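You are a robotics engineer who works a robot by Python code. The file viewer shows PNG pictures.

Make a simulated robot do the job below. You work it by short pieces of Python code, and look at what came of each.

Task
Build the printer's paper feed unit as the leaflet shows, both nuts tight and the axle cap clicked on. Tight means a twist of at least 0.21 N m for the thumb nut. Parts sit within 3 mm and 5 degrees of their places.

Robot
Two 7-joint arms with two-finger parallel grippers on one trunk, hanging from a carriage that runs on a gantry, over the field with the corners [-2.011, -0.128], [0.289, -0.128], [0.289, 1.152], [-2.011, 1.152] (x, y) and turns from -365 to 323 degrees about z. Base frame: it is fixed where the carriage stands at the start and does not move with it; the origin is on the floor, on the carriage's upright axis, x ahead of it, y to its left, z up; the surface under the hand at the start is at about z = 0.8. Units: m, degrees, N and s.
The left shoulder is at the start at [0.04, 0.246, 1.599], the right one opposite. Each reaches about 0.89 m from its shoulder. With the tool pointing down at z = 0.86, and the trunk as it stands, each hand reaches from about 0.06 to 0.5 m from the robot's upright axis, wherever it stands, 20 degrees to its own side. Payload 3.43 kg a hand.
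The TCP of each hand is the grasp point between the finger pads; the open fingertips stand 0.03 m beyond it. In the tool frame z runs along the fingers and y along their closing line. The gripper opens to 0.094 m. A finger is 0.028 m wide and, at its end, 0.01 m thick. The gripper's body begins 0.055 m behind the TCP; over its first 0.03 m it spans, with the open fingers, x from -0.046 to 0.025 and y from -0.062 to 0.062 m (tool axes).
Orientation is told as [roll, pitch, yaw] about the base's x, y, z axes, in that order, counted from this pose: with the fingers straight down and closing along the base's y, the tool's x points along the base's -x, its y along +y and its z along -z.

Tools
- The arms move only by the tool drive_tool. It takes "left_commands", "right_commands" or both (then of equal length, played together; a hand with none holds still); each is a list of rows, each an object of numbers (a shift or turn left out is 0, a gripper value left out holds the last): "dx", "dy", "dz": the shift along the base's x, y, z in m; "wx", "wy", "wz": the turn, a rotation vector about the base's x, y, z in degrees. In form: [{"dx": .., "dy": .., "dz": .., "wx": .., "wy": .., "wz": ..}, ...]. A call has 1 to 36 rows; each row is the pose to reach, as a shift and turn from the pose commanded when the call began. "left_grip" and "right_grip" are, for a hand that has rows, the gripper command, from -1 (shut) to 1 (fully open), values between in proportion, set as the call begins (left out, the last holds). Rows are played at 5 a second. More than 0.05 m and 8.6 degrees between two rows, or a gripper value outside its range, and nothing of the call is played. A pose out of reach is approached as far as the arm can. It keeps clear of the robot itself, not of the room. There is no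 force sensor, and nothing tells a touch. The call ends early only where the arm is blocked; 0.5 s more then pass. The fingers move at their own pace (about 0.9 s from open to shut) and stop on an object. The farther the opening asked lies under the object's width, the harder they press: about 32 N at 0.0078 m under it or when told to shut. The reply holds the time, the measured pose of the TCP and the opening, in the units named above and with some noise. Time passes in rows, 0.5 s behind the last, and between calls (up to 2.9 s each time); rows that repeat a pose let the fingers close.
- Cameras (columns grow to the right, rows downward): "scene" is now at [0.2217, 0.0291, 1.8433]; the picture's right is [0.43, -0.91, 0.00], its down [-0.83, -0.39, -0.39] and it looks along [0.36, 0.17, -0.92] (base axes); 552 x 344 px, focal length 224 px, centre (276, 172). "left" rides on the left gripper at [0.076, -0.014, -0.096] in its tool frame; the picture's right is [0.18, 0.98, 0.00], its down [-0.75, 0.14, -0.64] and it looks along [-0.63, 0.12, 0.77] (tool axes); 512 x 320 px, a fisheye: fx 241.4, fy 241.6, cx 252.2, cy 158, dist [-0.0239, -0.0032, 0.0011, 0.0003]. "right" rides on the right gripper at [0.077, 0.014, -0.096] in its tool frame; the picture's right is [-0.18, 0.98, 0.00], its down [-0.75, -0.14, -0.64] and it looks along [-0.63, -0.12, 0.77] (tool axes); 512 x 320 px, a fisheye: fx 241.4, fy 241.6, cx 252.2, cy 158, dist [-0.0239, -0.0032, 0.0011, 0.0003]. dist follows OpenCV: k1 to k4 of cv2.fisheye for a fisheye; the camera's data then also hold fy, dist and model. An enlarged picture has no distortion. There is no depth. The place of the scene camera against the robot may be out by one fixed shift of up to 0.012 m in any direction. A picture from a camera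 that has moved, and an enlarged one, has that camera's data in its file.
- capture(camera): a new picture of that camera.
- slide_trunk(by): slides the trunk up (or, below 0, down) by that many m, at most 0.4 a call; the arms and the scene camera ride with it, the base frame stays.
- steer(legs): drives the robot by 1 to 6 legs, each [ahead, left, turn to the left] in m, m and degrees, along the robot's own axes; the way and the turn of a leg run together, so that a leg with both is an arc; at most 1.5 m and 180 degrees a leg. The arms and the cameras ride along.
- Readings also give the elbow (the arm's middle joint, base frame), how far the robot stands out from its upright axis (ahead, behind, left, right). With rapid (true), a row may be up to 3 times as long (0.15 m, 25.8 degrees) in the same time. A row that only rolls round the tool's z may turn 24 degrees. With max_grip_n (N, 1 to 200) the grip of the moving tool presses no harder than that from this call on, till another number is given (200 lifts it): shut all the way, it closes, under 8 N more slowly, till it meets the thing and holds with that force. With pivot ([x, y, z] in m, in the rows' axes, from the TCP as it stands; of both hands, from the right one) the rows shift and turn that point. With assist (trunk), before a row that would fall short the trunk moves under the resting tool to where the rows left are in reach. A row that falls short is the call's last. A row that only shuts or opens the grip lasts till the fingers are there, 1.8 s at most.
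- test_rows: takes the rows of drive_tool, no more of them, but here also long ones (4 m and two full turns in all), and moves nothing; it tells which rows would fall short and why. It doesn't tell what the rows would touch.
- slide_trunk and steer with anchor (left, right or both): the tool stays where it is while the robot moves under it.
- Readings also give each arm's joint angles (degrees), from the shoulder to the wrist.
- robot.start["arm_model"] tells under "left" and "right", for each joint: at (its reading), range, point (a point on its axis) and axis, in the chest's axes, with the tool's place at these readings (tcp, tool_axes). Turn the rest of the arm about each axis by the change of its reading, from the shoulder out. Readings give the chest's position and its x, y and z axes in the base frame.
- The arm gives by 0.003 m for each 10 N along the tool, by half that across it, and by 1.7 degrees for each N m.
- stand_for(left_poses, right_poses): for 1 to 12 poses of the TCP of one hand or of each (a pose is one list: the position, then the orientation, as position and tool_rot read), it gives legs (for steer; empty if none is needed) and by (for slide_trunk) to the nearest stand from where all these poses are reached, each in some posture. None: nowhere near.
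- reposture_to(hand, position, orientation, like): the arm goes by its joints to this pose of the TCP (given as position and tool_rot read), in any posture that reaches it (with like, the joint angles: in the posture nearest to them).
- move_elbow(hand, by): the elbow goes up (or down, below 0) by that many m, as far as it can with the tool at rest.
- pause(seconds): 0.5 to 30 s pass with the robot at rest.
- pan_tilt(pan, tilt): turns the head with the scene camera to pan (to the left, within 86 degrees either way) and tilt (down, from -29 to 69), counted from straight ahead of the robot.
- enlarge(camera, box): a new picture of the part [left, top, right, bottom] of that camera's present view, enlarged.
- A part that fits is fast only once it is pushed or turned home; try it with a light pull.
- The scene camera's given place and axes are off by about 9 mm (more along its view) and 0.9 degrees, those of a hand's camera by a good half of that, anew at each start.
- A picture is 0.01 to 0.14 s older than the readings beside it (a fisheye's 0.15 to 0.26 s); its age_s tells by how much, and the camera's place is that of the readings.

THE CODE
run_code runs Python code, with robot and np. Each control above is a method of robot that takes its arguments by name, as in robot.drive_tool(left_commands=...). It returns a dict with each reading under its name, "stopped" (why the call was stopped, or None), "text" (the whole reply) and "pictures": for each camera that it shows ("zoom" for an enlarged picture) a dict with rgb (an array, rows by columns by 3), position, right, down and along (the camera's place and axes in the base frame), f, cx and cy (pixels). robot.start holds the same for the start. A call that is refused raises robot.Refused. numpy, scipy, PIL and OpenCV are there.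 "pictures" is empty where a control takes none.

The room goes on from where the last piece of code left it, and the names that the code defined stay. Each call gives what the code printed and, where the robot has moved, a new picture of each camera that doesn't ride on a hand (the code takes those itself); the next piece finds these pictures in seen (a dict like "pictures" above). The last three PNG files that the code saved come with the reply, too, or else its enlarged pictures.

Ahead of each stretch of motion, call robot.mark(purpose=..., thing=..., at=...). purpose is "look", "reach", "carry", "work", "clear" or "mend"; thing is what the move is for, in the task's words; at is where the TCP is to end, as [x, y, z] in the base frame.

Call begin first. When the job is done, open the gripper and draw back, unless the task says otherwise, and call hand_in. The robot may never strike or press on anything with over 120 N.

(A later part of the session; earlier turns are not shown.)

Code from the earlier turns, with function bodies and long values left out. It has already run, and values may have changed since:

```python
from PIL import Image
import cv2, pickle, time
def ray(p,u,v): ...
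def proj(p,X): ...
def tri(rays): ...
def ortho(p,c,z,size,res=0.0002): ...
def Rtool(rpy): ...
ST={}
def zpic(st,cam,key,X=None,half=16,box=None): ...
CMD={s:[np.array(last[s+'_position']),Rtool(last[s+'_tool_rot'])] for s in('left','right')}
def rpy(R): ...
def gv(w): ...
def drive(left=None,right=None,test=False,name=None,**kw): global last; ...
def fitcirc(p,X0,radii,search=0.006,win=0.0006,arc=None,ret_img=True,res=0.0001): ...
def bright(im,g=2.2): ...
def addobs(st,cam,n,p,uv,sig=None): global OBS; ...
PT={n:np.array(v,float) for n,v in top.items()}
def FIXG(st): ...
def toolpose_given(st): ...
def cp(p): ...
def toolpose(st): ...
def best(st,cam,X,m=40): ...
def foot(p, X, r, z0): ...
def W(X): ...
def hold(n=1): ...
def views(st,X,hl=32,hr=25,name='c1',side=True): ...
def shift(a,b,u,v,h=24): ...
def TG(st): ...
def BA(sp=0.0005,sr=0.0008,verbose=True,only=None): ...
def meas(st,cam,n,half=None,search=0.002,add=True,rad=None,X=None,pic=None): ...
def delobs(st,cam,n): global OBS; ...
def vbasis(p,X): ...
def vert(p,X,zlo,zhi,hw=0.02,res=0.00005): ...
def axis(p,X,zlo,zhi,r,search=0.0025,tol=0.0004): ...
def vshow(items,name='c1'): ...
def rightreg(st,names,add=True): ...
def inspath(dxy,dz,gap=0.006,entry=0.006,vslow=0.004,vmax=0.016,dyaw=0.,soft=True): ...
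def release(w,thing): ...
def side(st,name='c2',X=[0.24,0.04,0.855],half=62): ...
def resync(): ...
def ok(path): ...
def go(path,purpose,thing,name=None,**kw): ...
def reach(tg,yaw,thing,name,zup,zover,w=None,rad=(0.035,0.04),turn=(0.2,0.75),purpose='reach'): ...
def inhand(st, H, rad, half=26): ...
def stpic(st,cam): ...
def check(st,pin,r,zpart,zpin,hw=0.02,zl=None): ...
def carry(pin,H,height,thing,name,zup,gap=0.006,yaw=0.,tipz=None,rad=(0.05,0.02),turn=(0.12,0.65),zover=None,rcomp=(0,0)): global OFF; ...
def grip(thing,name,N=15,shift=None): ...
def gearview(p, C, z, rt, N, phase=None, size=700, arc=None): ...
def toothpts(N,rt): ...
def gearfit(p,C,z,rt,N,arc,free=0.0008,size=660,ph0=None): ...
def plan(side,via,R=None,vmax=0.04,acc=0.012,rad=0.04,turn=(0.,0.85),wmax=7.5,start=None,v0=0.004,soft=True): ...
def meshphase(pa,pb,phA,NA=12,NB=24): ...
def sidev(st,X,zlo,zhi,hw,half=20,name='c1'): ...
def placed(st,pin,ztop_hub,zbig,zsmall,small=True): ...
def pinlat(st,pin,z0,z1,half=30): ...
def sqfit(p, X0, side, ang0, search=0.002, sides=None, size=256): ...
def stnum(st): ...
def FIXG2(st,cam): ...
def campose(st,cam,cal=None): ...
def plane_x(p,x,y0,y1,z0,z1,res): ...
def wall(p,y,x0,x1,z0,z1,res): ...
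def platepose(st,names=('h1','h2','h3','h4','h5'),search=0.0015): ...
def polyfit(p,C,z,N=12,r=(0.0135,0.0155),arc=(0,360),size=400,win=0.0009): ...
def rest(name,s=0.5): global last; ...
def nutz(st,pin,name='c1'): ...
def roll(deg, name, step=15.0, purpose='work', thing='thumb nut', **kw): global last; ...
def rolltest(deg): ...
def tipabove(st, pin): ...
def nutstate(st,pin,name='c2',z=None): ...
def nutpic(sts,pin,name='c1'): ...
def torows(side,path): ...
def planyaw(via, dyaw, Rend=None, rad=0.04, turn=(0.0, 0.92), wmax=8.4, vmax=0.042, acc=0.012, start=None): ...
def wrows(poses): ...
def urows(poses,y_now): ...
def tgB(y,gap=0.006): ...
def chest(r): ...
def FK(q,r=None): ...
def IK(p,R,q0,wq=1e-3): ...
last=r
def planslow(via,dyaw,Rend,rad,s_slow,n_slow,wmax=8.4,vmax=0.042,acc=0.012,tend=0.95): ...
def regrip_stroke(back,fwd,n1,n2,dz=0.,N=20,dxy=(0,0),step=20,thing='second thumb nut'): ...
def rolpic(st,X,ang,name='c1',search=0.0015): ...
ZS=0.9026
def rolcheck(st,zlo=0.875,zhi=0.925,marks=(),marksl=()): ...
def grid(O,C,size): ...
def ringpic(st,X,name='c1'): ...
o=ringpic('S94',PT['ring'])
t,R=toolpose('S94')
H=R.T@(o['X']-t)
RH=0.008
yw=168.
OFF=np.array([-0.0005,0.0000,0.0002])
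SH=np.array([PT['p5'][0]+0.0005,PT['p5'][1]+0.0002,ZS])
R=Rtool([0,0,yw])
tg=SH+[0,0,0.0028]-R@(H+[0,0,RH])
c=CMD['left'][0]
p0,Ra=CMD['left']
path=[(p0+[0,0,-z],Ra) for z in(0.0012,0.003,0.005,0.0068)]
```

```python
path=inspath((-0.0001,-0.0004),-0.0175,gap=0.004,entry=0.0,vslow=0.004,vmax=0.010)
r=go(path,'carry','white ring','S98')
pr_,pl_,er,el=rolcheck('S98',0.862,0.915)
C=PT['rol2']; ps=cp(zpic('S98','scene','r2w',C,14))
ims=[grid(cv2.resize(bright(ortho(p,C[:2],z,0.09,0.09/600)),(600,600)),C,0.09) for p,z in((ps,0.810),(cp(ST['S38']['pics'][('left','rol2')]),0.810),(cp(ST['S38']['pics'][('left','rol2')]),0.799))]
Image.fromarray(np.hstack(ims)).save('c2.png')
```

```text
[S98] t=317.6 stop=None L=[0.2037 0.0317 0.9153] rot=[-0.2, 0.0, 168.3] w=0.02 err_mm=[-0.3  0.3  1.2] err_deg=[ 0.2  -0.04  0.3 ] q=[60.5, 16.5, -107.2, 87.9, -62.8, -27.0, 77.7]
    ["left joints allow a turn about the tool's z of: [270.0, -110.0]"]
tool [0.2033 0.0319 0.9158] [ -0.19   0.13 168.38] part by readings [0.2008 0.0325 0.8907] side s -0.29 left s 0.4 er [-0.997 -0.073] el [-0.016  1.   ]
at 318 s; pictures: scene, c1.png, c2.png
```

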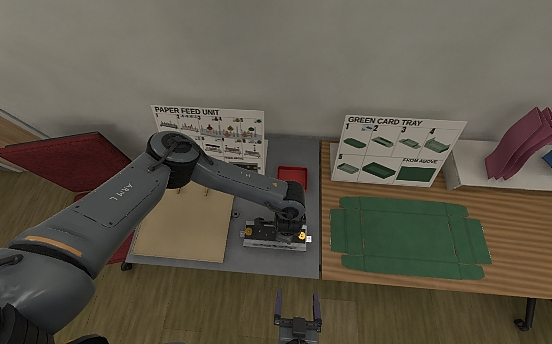

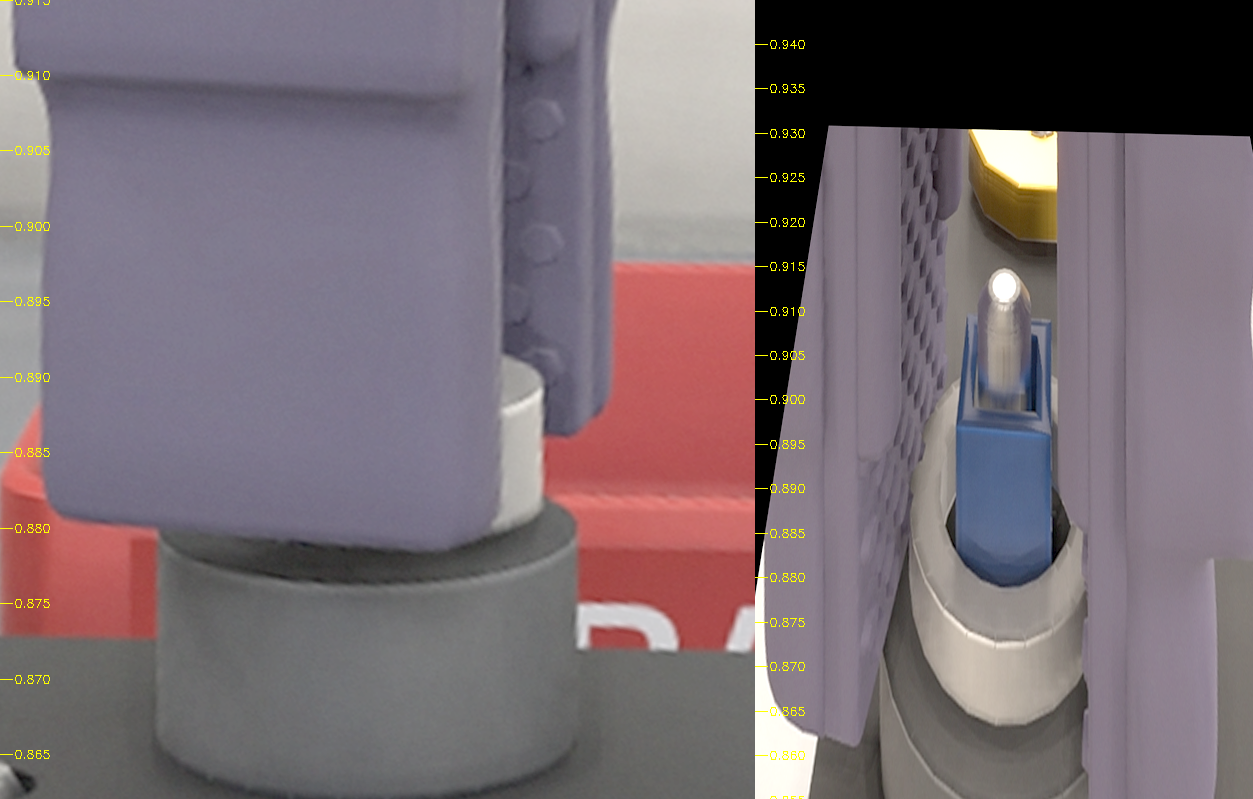

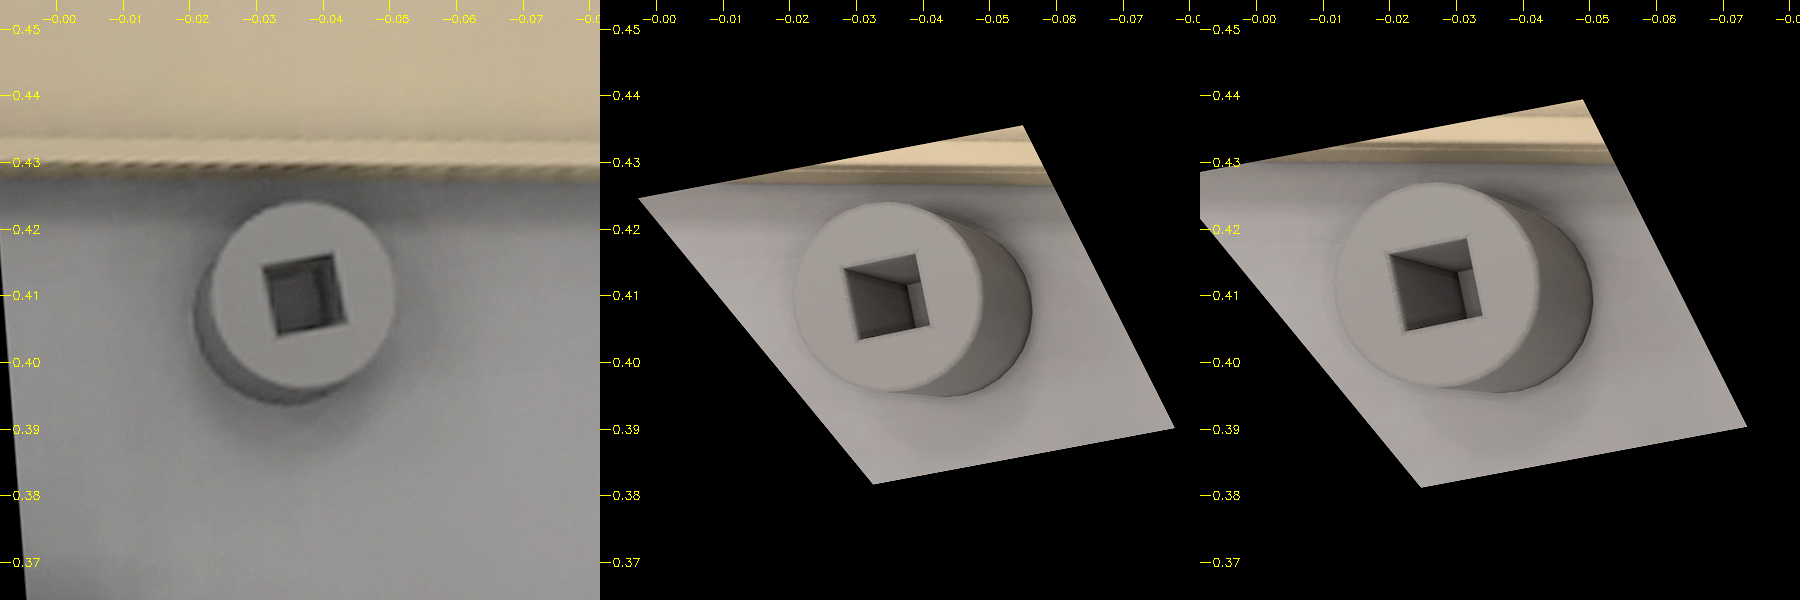

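```python
P=(CMD['left'][0]+[0,0,-0.0009],CMD['left'][1].copy())
robot.mark(purpose='clear',thing='white ring',at=[float(x) for x in P[0]+OFF])
drive([P,P],left_grip=gv(0.042))
OFF=np.array([-0.0011,0.0006,0.0005])
c=CMD['left'][0]; tg=np.array([PT['rol2'][0]-0.0005,PT['rol2'][1],0.833])
path=plan('left',[[c[0],c[1],0.968],[0.30,-0.002,0.955],W([tg[0],tg[1],0.92]),W(tg)],Rtool([0,0,180]),rad=[0.02,0.04,0.035],turn=(0.15,0.7),vmax=0.042)
print(len(path)); print(np.round([p[0] for p in path],3))
r=go(path,'reach','second roller','S99')
o=rolpic('S99',PT['rol2'],11.7)
sidev('S99',PT['p5'],0.858,0.916,0.024,half=24,name='c2')
```

```text
[None] t=318.6 stop=None L=[0.2029 0.0324 0.9135] rot=[-0.2, 0.0, 168.3] w=0.0418 err_mm=[-1.1  1.   0.3] err_deg=[ 0.2  -0.04  0.3 ] q=[60.4, 16.5, -107.3, 87.7, -62.6, -27.0, 77.6]
    ["left joints allow a turn about the tool's z of: [270.0, -120.0]"]
16
[[ 0.204  0.031  0.923]
 [ 0.204  0.031  0.945]
 [ 0.221  0.025  0.966]
 [ 0.26   0.012  0.96 ]
 [ 0.299 -0.001  0.954]
 [ 0.337 -0.014  0.943]
 [ 0.375 -0.026  0.931]
 [ 0.404 -0.035  0.911]
 [ 0.41  -0.037  0.882]
 [ 0.41  -0.037  0.859]
 [ 0.41  -0.037  0.843]
 [ 0.41  -0.037  0.836]
 [ 0.41  -0.037  0.834]
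 [ 0.41  -0.037  0.833]
 [ 0.41  -0.037  0.833]
 [ 0.41  -0.037  0.832]]
[S99] t=322.0 stop=None L=[ 0.4098 -0.0382  0.8332] rot=[-0.2, 0.4, -179.7] w=0.0418 err_mm=[-0.2 -1.1  0.7] err_deg=[ 0.2 -0.4  0.3] q=[53.3, 41.9, -111.2, 84.6, -41.2, -22.3, 58.6]
    ["left joints allow a turn about the tool's z of: [250.0, -290.0]"]
hole [ 0.4089 -0.0378  0.8128] ang 11.78 [10.71] 0.006 outer [ 0.409  -0.0378  0.8128] [27.94] | tool [ 0.4099 -0.0378  0.8328] [  -0.2     0.31 -179.65] in tool [-0.001   0.0001  0.02  ]
at 322 s; pictures: scene, c1.png, c2.png
```

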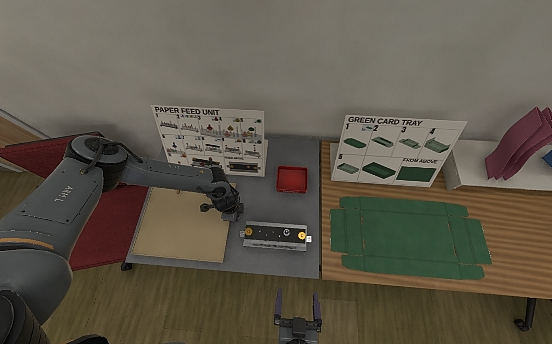

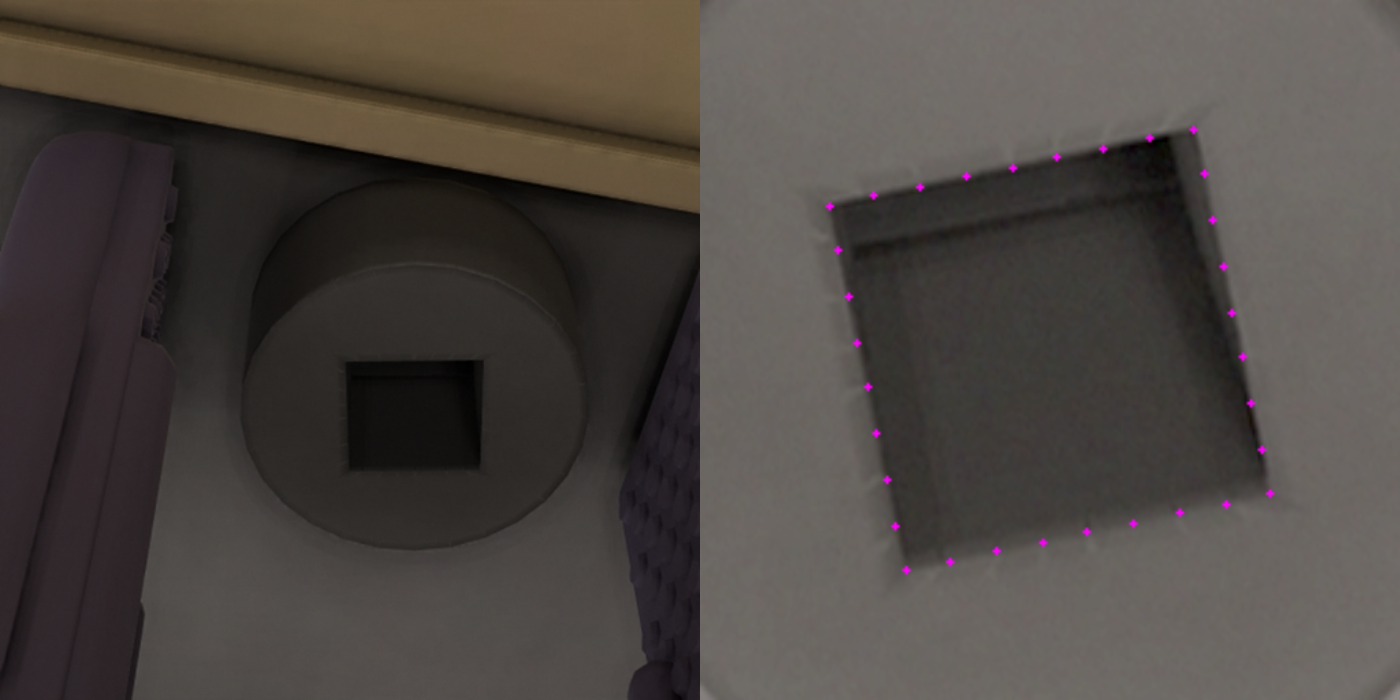

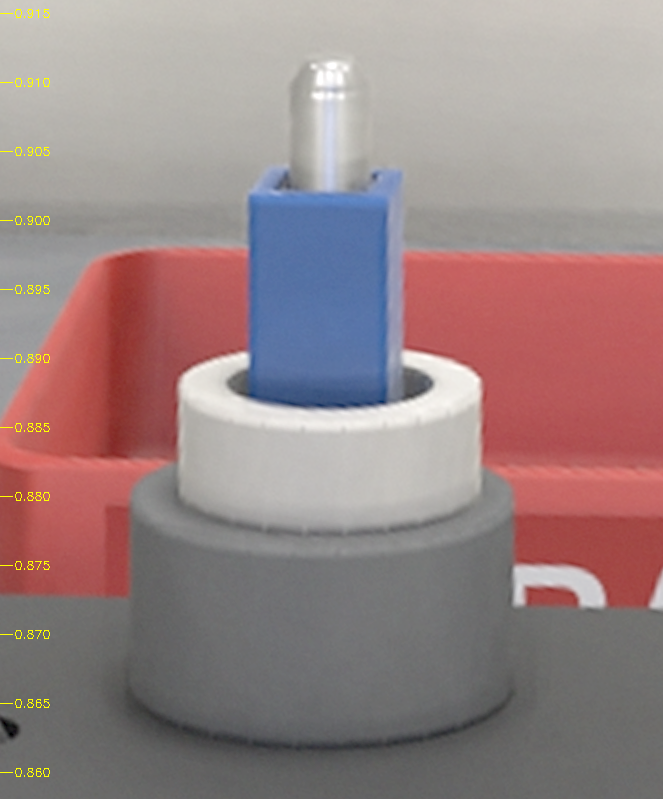

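```python
r=grip('second roller','S100',N=15)
o=rolpic('S100',PT['rol2'],11.7,name='c2'); t,R=toolpose('S100'); H=R.T@(o['X']-t); AH=(o['ang']-rpy(R)[2]+45)%90-45; print(H,AH)
assert 0.025<r['left_gripper_width']<0.029 and abs(AH-11.4)<6 and np.linalg.norm(H[:2])<0.003
RH=0.014; yw=180-3.8-AH-0.3; OFF=np.array([-0.0004,0.0001,0.0004])
R=Rtool([0,0,yw]); tg=SH+[0,0,0.0028]-R@(H+[0,0,RH]); c=CMD['left'][0]
path=plan('left',[[c[0],c[1],0.92],[0.31,0.0,0.97],W([tg[0],tg[1],0.972]),W(tg)],R,rad=[0.04,0.04,0.016],turn=(0.25,0.7),vmax=0.04)
print(len(path),yw); print(np.round([p[0] for p in path],3))
go(path,'carry','second roller','S101'); rest('S102')
pr_,pl_,er,el=rolcheck('S102')
```

```text
[S100] t=323.5 stop=None L=[ 0.4098 -0.0382  0.8331] rot=[-0.2, 0.4, -179.7] w=0.0268 err_mm=[-0.2 -1.1  0.6] err_deg=[ 0.2 -0.4  0.3] q=[53.3, 41.9, -111.2, 84.6, -41.2, -22.3, 58.6]
    ["left joints allow a turn about the tool's z of: [250.0, -290.0]"]
hole [ 0.4094 -0.0375  0.8128] ang 12.99 [10.46] 0.017 outer [ 0.4093 -0.0377  0.8128] [28.] | tool [ 0.4098 -0.0378  0.8327] [  -0.2     0.31 -179.65] in tool [-0.0005 -0.0002  0.0199]
[-0.0005 -0.0002  0.0199] 12.644387295787396
16 163.25561270421258
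[[ 0.41  -0.037  0.842]
 [ 0.41  -0.037  0.864]
 [ 0.408 -0.037  0.896]
 [ 0.389 -0.029  0.929]
 [ 0.356 -0.017  0.947]
 [ 0.322 -0.005  0.962]
 [ 0.286  0.007  0.97 ]
 [ 0.251  0.017  0.971]
 [ 0.223  0.026  0.971]
 [ 0.204  0.031  0.964]
 [ 0.202  0.032  0.949]
 [ 0.202  0.032  0.942]
 [ 0.202  0.032  0.94 ]
 [ 0.202  0.032  0.939]
 [ 0.202  0.032  0.939]
 [ 0.202  0.032  0.939]]
[S101] t=326.9 stop=None L=[0.2009 0.0326 0.9388] rot=[-0.3, 0.1, 163.7] w=0.0267 err_mm=[-1.   0.7 -0.1] err_deg=[ 0.26 -0.18  0.44] q=[63.0, 17.1, -106.6, 91.7, -65.9, -26.2, 76.8]
    ["left joints allow a turn about the tool's z of: [270.0, -110.0]"]
[S102] t=327.4 L=[0.2009, 0.0326, 0.9389] rot=[-0.4, 0.2, 163.7] w=0.0267 err=[-1.   0.7  0. ]
tool [0.2008 0.0321 0.9387] [ -0.2    0.16 163.72] part by readings [0.2005 0.0324 0.9188] side s 0.07 left s 0.33 er [-0.997 -0.073] el [0.063 0.998]
at 327 s; pictures: scene, c2.png, c1.png
```

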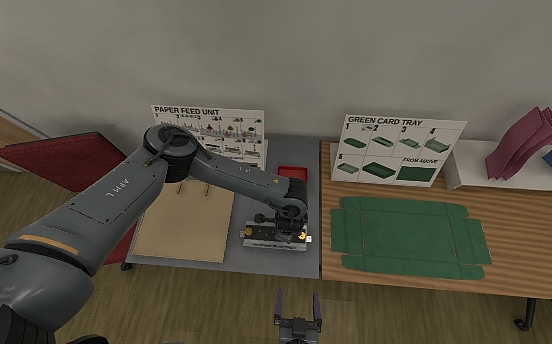

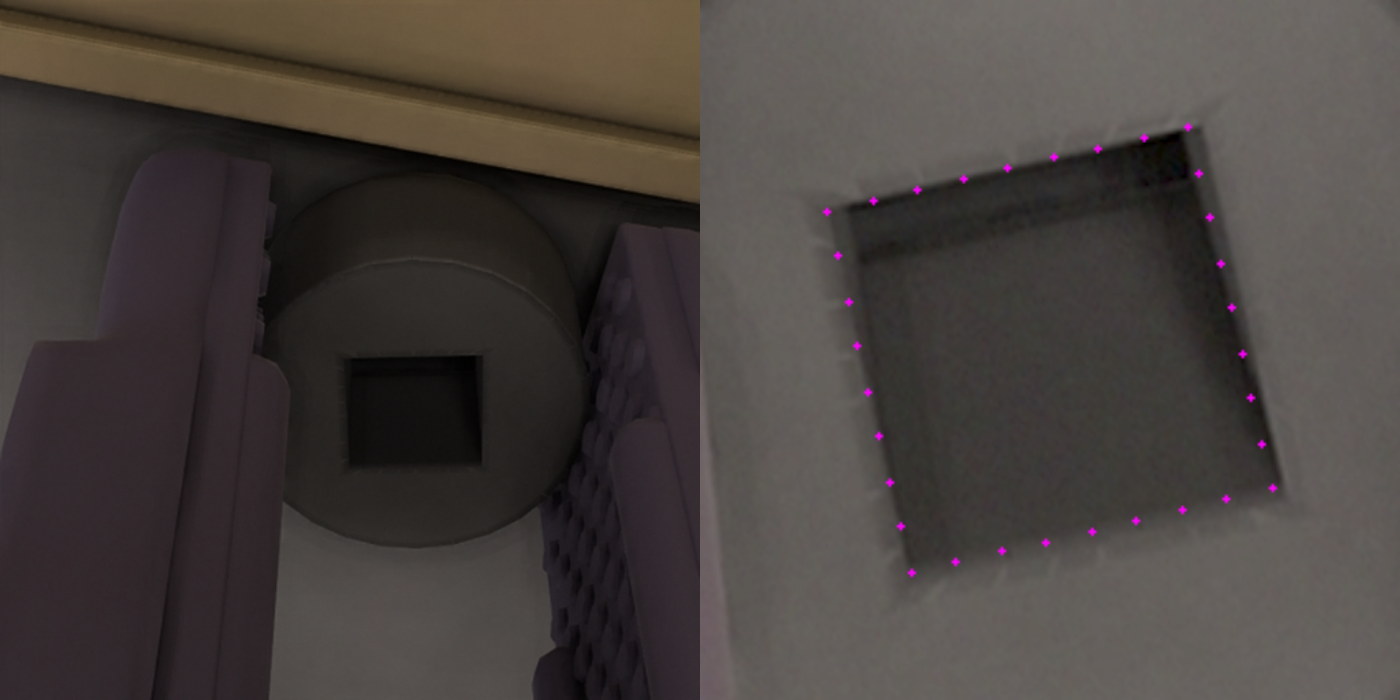

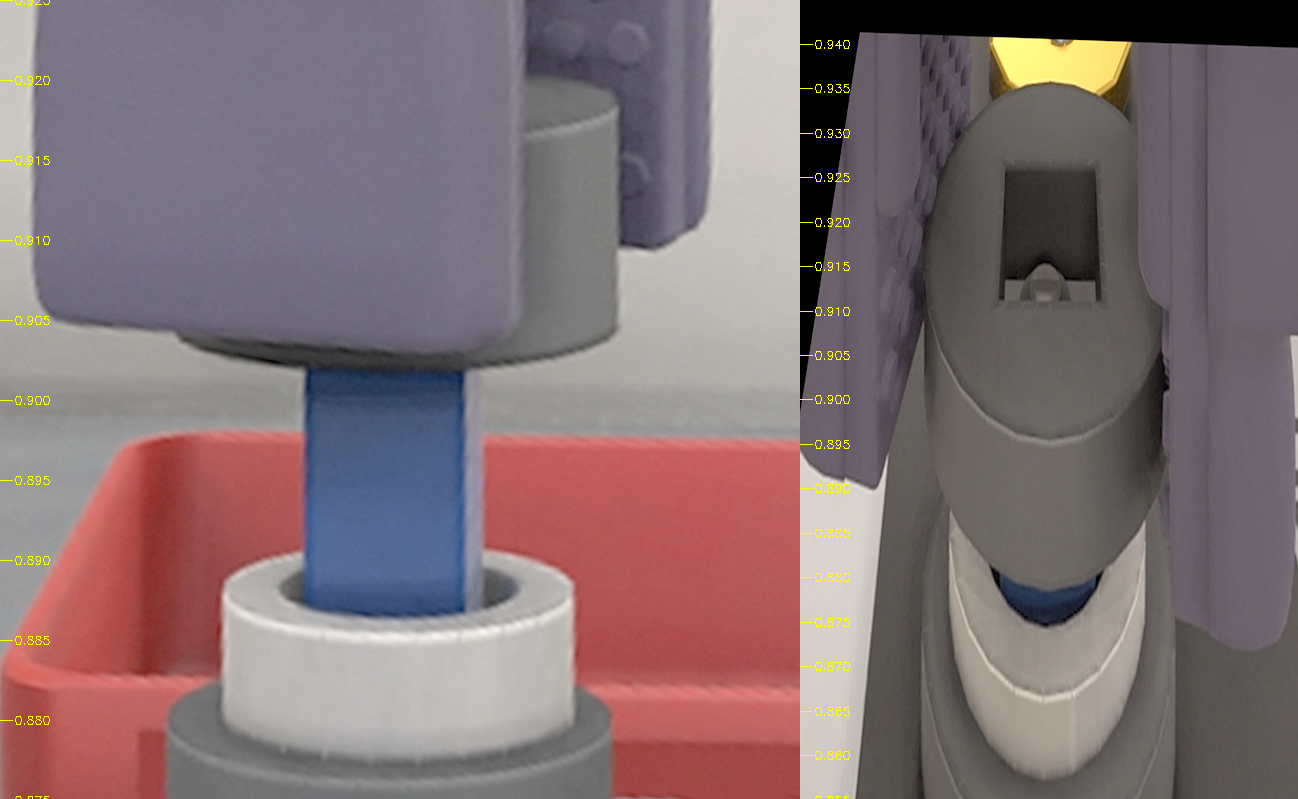

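```python
p0,Ra=CMD['left']; d=np.array([0.00005,-0.00042,0])
path=[(p0+d+[0,0,-z],Ra) for z in(0.0002,0.0013,0.003,0.0050)]
r=go(path,'carry','second roller','S103')
pr_,pl_,er,el=rolcheck('S103')
```

```text
[S103] t=328.5 stop=None L=[0.2009 0.0325 0.9343] rot=[-0.4, 0.1, 163.8] w=0.0267 err_mm=[-1.   1.1  0.4] err_deg=[ 0.36 -0.21  0.54] q=[62.7, 16.9, -106.8, 90.8, -65.3, -26.2, 76.1]
    ["left joints allow a turn about the tool's z of: [270.0, -110.0]"]
tool [0.2017 0.0321 0.9346] [ -0.24   0.18 163.74] part by readings [0.2013 0.0325 0.9147] side s -0.77 left s 0.46 er [-0.997 -0.073] el [0.062 0.998]
at 329 s; pictures: scene, c1.png
```

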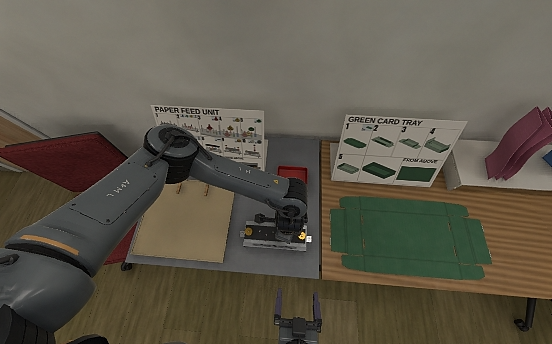

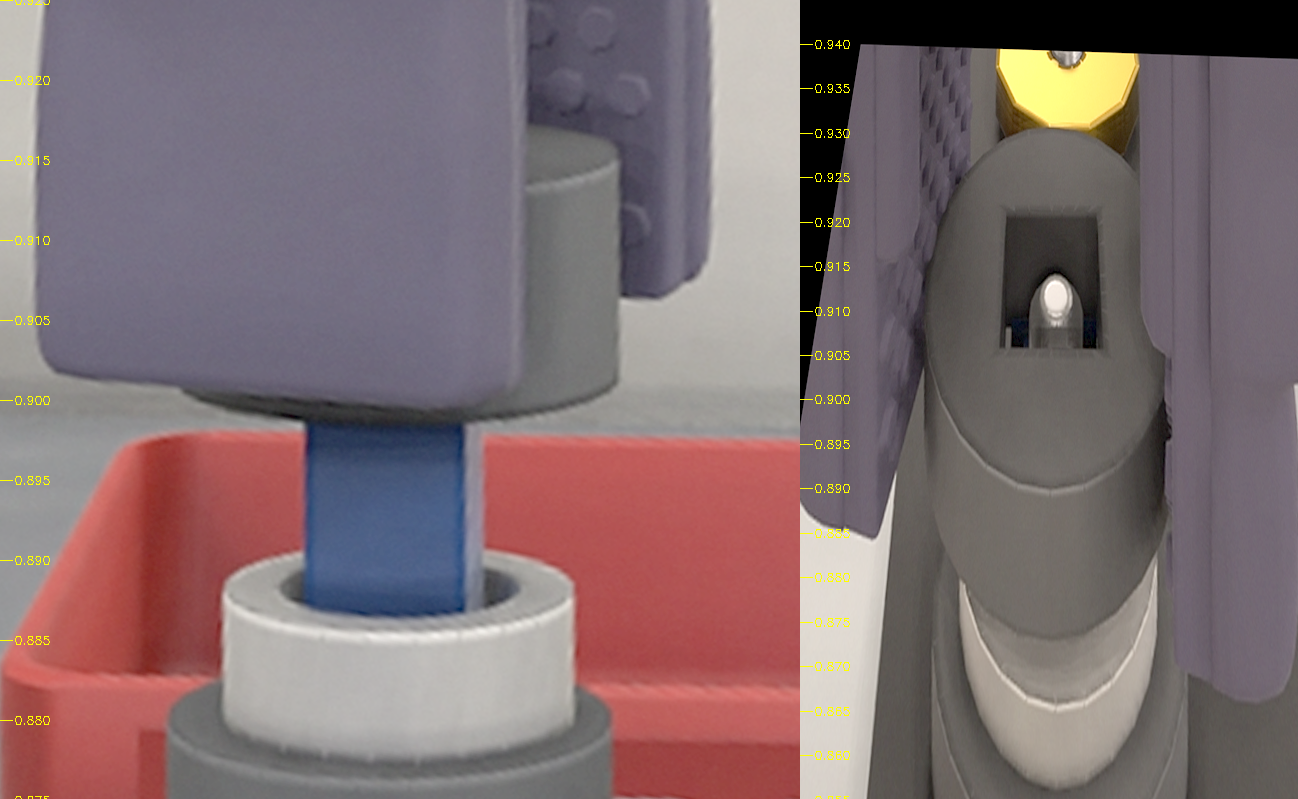

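```python
path=inspath((0.0001,0.0003),-0.0122,gap=0.003,entry=0.001,vslow=0.003,vmax=0.006)
r=go(path,'carry','second roller','S104')
pr_,pl_,er,el=rolcheck('S104',0.862,0.915)
ims=[]
for st in('S26','S30','S44','S1'):
    p=cp(ST[st]['pics'][('left','cap')]); ims.append(cv2.resize(bright(p['rgb']),(450,450)))
ims2=[grid(cv2.resize(bright(ortho(cp(ST[st]['pics'][('left','cap')]),PT['cap'][:2],0.819,0.05,0.05/450)),(450,450)),PT['cap'],0.05) for st in('S26','S30','S44','S1')]
Image.fromarray(np.vstack([np.hstack(ims),np.hstack(ims2)])).save('c2.png')
```

```text
[S104] t=329.6 stop=None L=[0.201  0.0314 0.9236] rot=[-0.2, 0.1, 163.6] w=0.0267 err_mm=[-1.  -0.3  1.9] err_deg=[ 0.16 -0.15  0.34] q=[62.4, 16.3, -108.4, 89.2, -63.1, -25.9, 75.1]
    ["left joints allow a turn about the tool's z of: [270.0, -110.0]"]
tool [0.2015 0.0309 0.9237] [ -0.24   0.08 163.79] part by readings [0.2011 0.0313 0.9038] side s -0.46 left s -0.74 er [-0.997 -0.073] el [0.077 0.997]
at 330 s; pictures: scene, c1.png, c2.png
```

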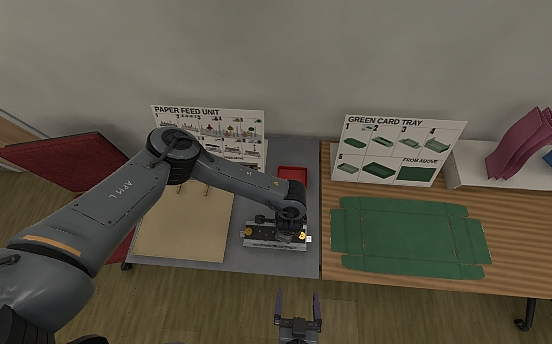

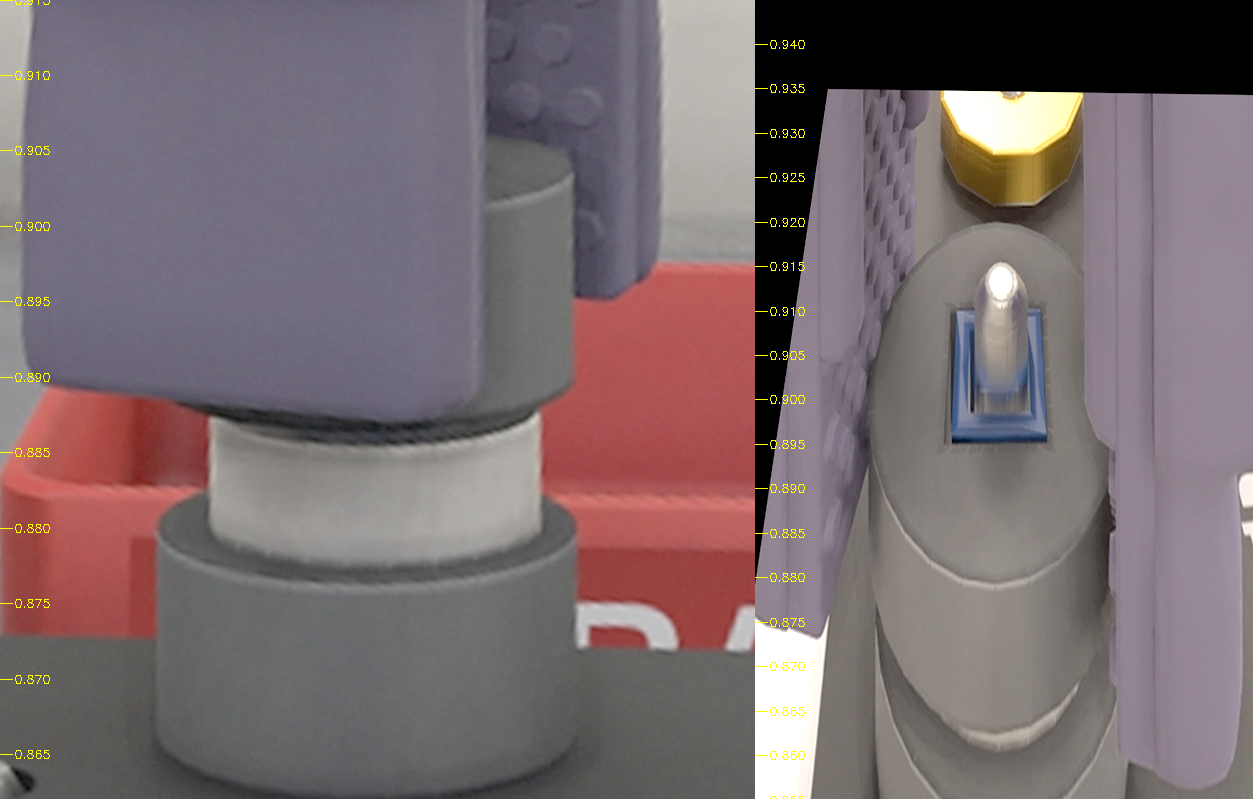

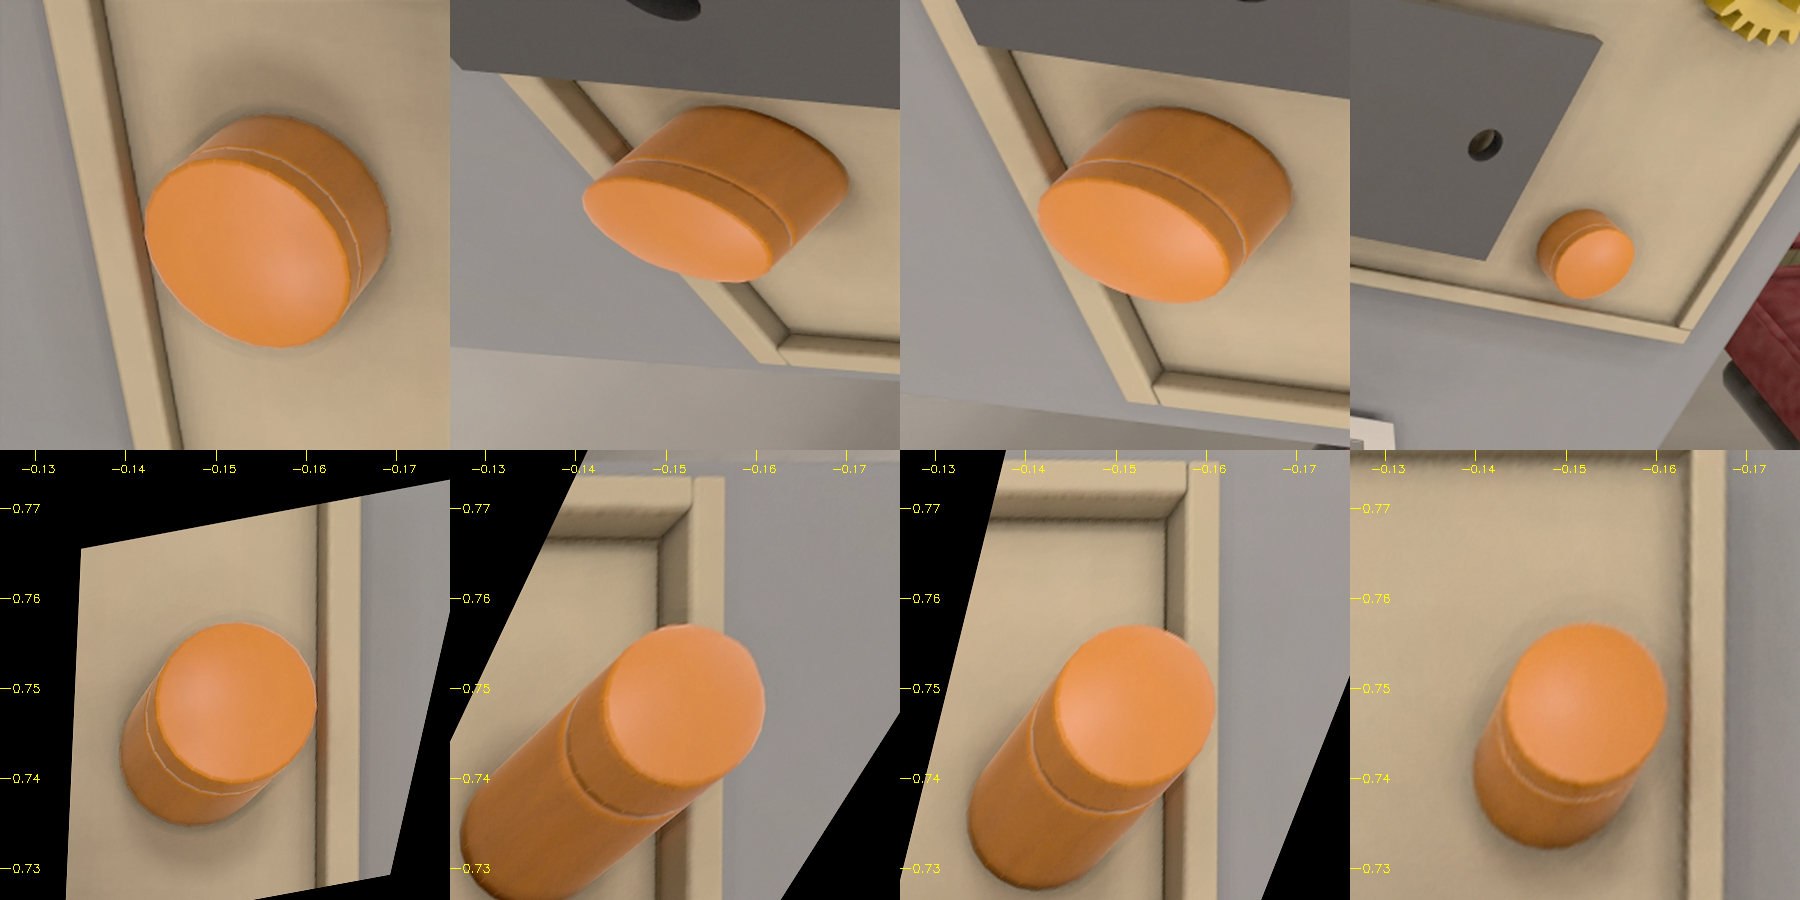

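```python
rays=[]
for st in('S26','S30','S44','S1'):
    p=cp(ST[st]['pics'][('left','cap')]); o=fitcirc(p,np.array([0.7483,-0.1521,0.819]),(0.0089,),search=0.0008); d=o['X']-p['position']; rays.append((p['position'],d/np.linalg.norm(d))); print(st,o['X'],(o['r']*2000).round(2))
X,e=tri(rays); print(X,np.round(e,5)); PT['cap']=np.array([X[0],X[1],0.819])
OFF=np.array([-0.0005,0.0000,0.0006])
c=CMD['left'][0]+[0,0,-0.0012]; tg=np.array([X[0],X[1],0.842])
path=plan('left',[[c[0],c[1],0.968],[0.33,-0.012,0.96],W([tg[0],tg[1],0.90]),W(tg)],Rtool([0,0,180]),rad=[0.02,0.04,0.035],turn=(0.15,0.7),vmax=0.045)
print(len(path),ok(path))
q=np.array(last['left_joint angles'])
for P,R in path[::2]:
    q,e=IK(P,R,q); print(P.round(3),q.round(0),FK(q)[2][3:5].round(2).tolist())
```

```text
S26 [ 0.7484 -0.1522  0.819 ] [17.85]
S30 [ 0.7482 -0.1521  0.819 ] [17.92]
S44 [ 0.7481 -0.1521  0.819 ] [17.82]
S1 [ 0.7484 -0.1523  0.819 ] [17.74]
[ 0.7485 -0.1524  0.8188] [0.0001 0.     0.0001 0.    ]
23 True
[0.202 0.032 0.931] [  63.   17. -108.   91.  -64.  -26.   76.] [[0.45, -0.04, 1.32], [0.2, -0.0, 1.19]]
[0.227 0.023 0.966] [  67.   22. -107.   99.  -67.  -25.   78.] [[0.48, -0.05, 1.34], [0.22, -0.01, 1.23]]
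[ 0.31  -0.005  0.961] [  67.   36. -109.  105.  -62.  -26.   70.] [[0.56, -0.05, 1.35], [0.31, -0.04, 1.22]]
[ 0.393 -0.033  0.951] [  67.   49. -111.  106.  -55.  -24.   59.] [[0.64, -0.03, 1.37], [0.4, -0.06, 1.21]]
[ 0.477 -0.061  0.939] [  67.   60. -113.  103.  -49.  -20.   48.] [[0.69, -0.0, 1.39], [0.49, -0.08, 1.2]]
[ 0.56  -0.089  0.927] [  66.   67. -115.   95.  -44.  -13.   39.] [[0.72, 0.02, 1.4], [0.57, -0.1, 1.19]]
[ 0.644 -0.117  0.915] [  64.   70. -116.   84.  -39.   -4.   31.] [[0.74, 0.04, 1.4], [0.65, -0.12, 1.18]]
[ 0.719 -0.142  0.904] [  62.   69. -117.   69.  -36.    7.   26.] [[0.73, 0.04, 1.39], [0.71, -0.14, 1.17]]
[ 0.749 -0.152  0.867] [  55.   62. -117.   55.  -31.   15.   26.] [[0.71, 0.03, 1.36], [0.73, -0.14, 1.13]]
[ 0.749 -0.152  0.845] [  51.   58. -117.   48.  -28.   18.   27.] [[0.69, 0.03, 1.34], [0.73, -0.14, 1.11]]
[ 0.749 -0.152  0.842] [  50.   57. -117.   47.  -28.   18.   27.] [[0.69, 0.02, 1.33], [0.73, -0.14, 1.11]]
[ 0.749 -0.152  0.841] [  50.   57. -117.   47.  -28.   18.   27.] [[0.69, 0.02, 1.33], [0.73, -0.14, 1.11]]
at 330 s; pictures: scene
```

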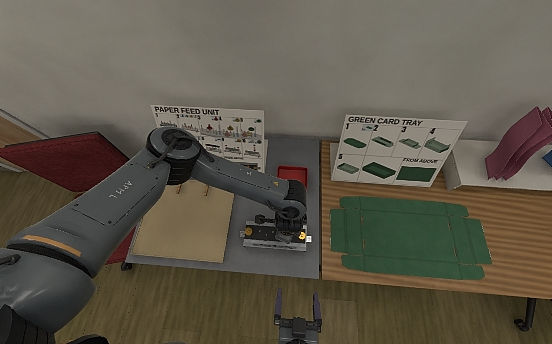

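```python
pr=cp(ST['S86']['pics'][('right','leaf')]); n=pr['rgb'].shape[0]
ps=cp(zpic('S104','scene','chair',box=[40,115,200,215])); Image.fromarray(ps['rgb']).resize((1280,800),Image.LANCZOS).save('c1.png'); print(ps['rgb'].shape)
o,d=ray(pr,(1-272/1100)*n,(1-224/1100)*n) if ray.__code__.co_argcount==3 else ray(pr,((1-272/1100)*n,(1-224/1100)*n))
for s in(0.9,1.0,1.1,1.2,1.3,1.4):
    X=o+d/np.linalg.norm(d)*s; u=np.array(proj(ps,X)); print(s,X.round(3),(u*1280/ps['rgb'].shape[1]).round(0))
```

```text
(344, 552, 3)
0.9 [ 0.88  -0.19   0.899] [666. 383.]
1.0 [ 0.958 -0.252  0.891] [573. 275.]
1.1 [ 1.036 -0.314  0.883] [487. 175.]
1.2 [ 1.115 -0.376  0.875] [407.  82.]
1.3 [ 1.193 -0.438  0.867] [332.  -4.]
1.4 [ 1.271 -0.499  0.858] [262. -86.]
at 330 s; pictures: c1.png
```

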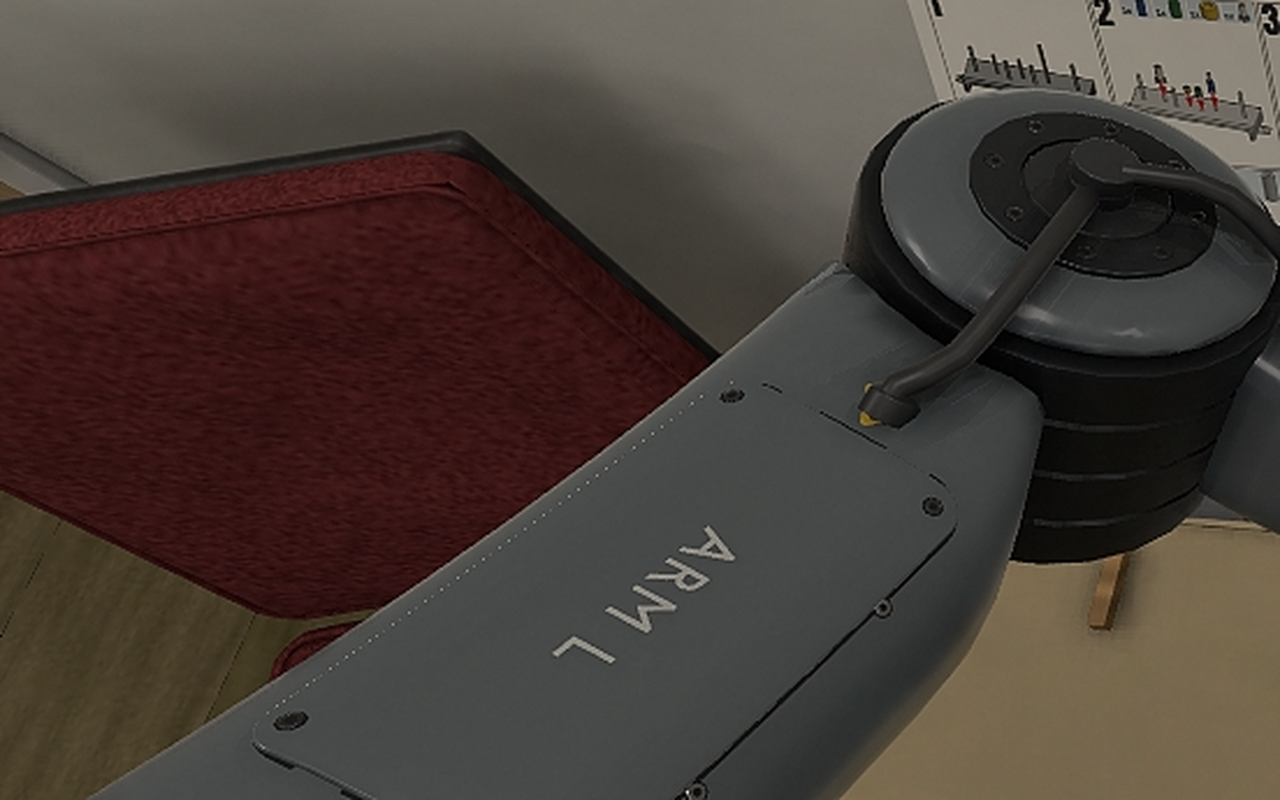

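```python
P=(CMD['left'][0]+[0,0,-0.0010],CMD['left'][1].copy())
robot.mark(purpose='clear',thing='second roller',at=[float(x) for x in P[0]+OFF])
drive([P,P],left_grip=gv(0.037))
c=CMD['left'][0]; tg=np.array([PT['cap'][0],PT['cap'][1],0.8422])
path=plan('left',[[c[0],c[1],0.968],[0.33,-0.012,0.96],W([tg[0],tg[1],0.90]),W(tg)],Rtool([0,0,180]),rad=[0.02,0.04,0.035],turn=(0.15,0.7),vmax=0.045)
r=go(path,'reach','axle cap','S105',left_grip=gv(0.034))
def cappic(st,X,name='c1'):
    p=cp(zpic(st,'left','capv',X,44)); o=fitcirc(p,X,(0.0089,),search=0.003); t,R=toolpose(st)
    print('cap',o['X'],(o['r']*2000).round(2),round(o['mad'],3),'| tool',t,rpy(R).round(2),'in tool',R.T@(o['X']-t))
    Image.fromarray(np.hstack([cv2.resize(p['rgb'],(700,700)),cv2.resize(o['img'],(700,700))])).save(name+'.png'); return o
o=cappic('S105',PT['cap'])
sidev('S105',PT['p5'],0.858,0.918,0.024,half=24,name='c2')
```

```text
[None] t=330.4 stop=None L=[0.2019 0.031  0.9202] rot=[-0.2, 0.2, 163.2] w=0.0366 err_mm=[-0.1 -0.7 -0.5] err_deg=[ 0.13 -0.25 -0.06] q=[62.3, 16.2, -108.6, 88.9, -62.8, -25.8, 74.4]
    ["left joints allow a turn about the tool's z of: [270.0, -120.0]"]
[S105] t=335.1 stop=None L=[ 0.7483 -0.1516  0.8432] rot=[-0.2, 0.3, -179.9] w=0.0347 err_mm=[-0.7  0.8  1.6] err_deg=[ 0.2 -0.3  0.1] q=[50.6, 57.5, -116.7, 47.9, -28.5, 17.3, 26.8]
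    ["left joints allow a turn about the tool's z of: [210.0, -360.0]"]
cap [ 0.7495 -0.1529  0.819 ] [17.88] 0.033 | tool [ 0.7485 -0.1521  0.8427] [  -0.12    0.36 -179.96] in tool [0.0009 0.0008 0.0237]
at 335 s; pictures: scene, c1.png, c2.png
```

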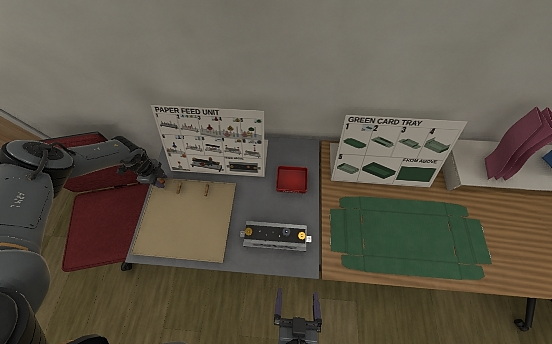

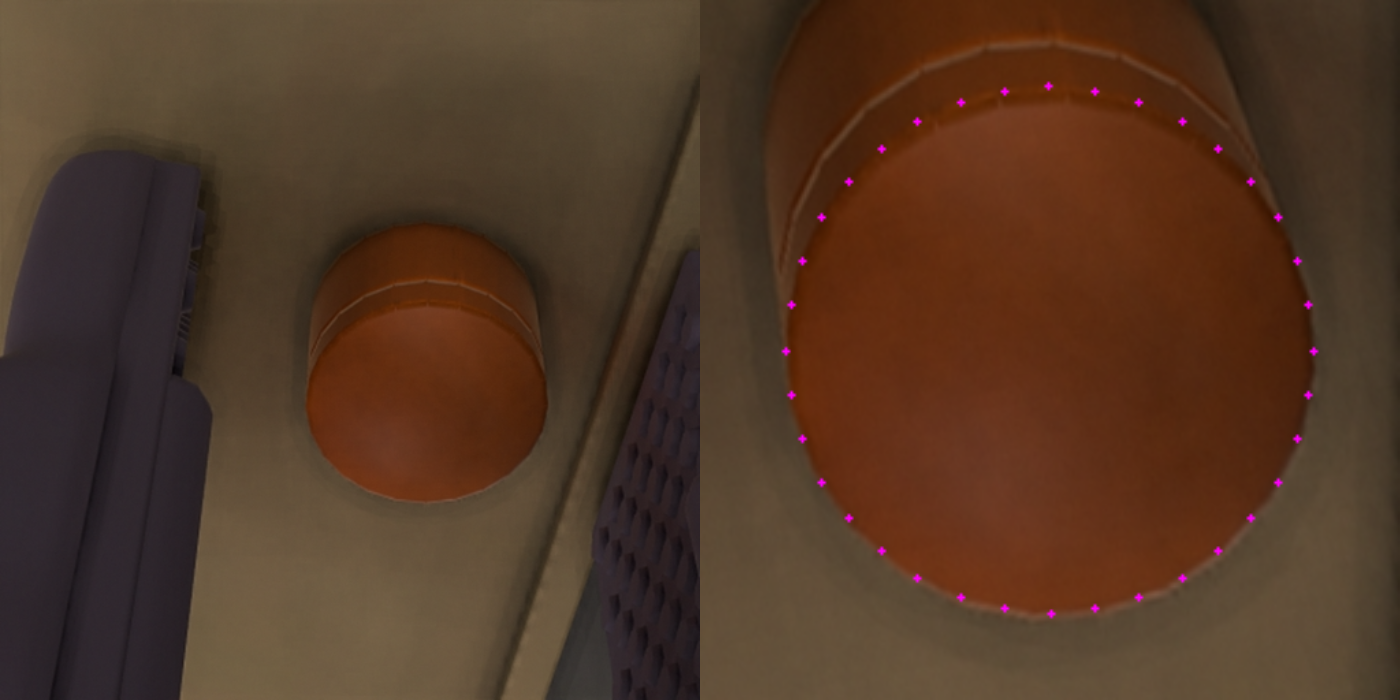

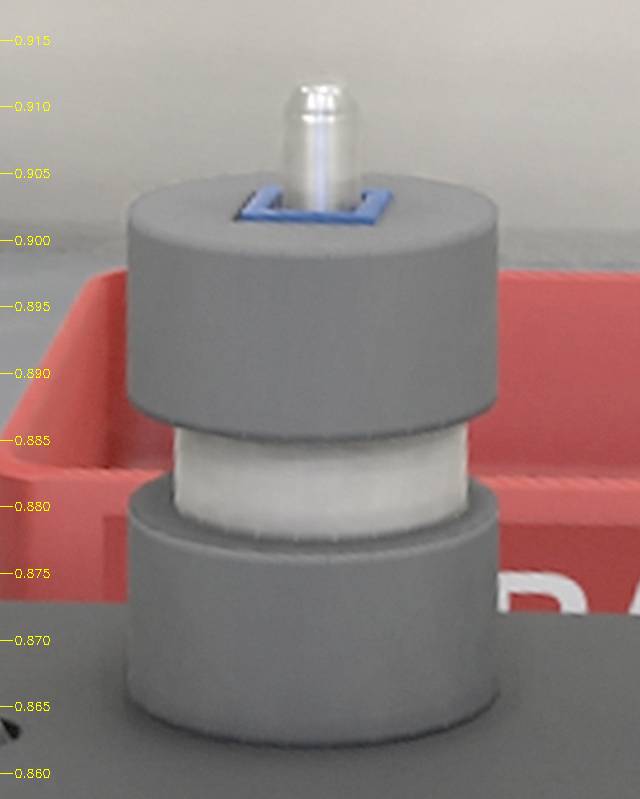

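```python
r=grip('axle cap','S106',N=30,shift=np.array([0.0004,-0.0008,-0.0009]))
o=cappic('S106',PT['cap']); t,R=toolpose('S106'); H=R.T@(o['X']-t); print(H)
```

```text
[S106] t=335.9 stop=None L=[ 0.7469 -0.1523  0.8424] rot=[-0.2, 0.5, -179.9] w=0.0166 err_mm=[-2.5  0.9  1.7] err_deg=[ 0.2 -0.5  0.1] q=[50.4, 57.1, -116.7, 47.2, -28.4, 17.6, 26.8]
    ["left joints allow a turn about the tool's z of: [220.0, -360.0]"]
cap [ 0.7485 -0.1526  0.819 ] [17.37] 0.066 | tool [ 0.7475 -0.1524  0.8415] [  -0.13    0.28 -179.88] in tool [0.001  0.0002 0.0225]
[0.001  0.0002 0.0225]
at 336 s; pictures: scene, c1.png
```

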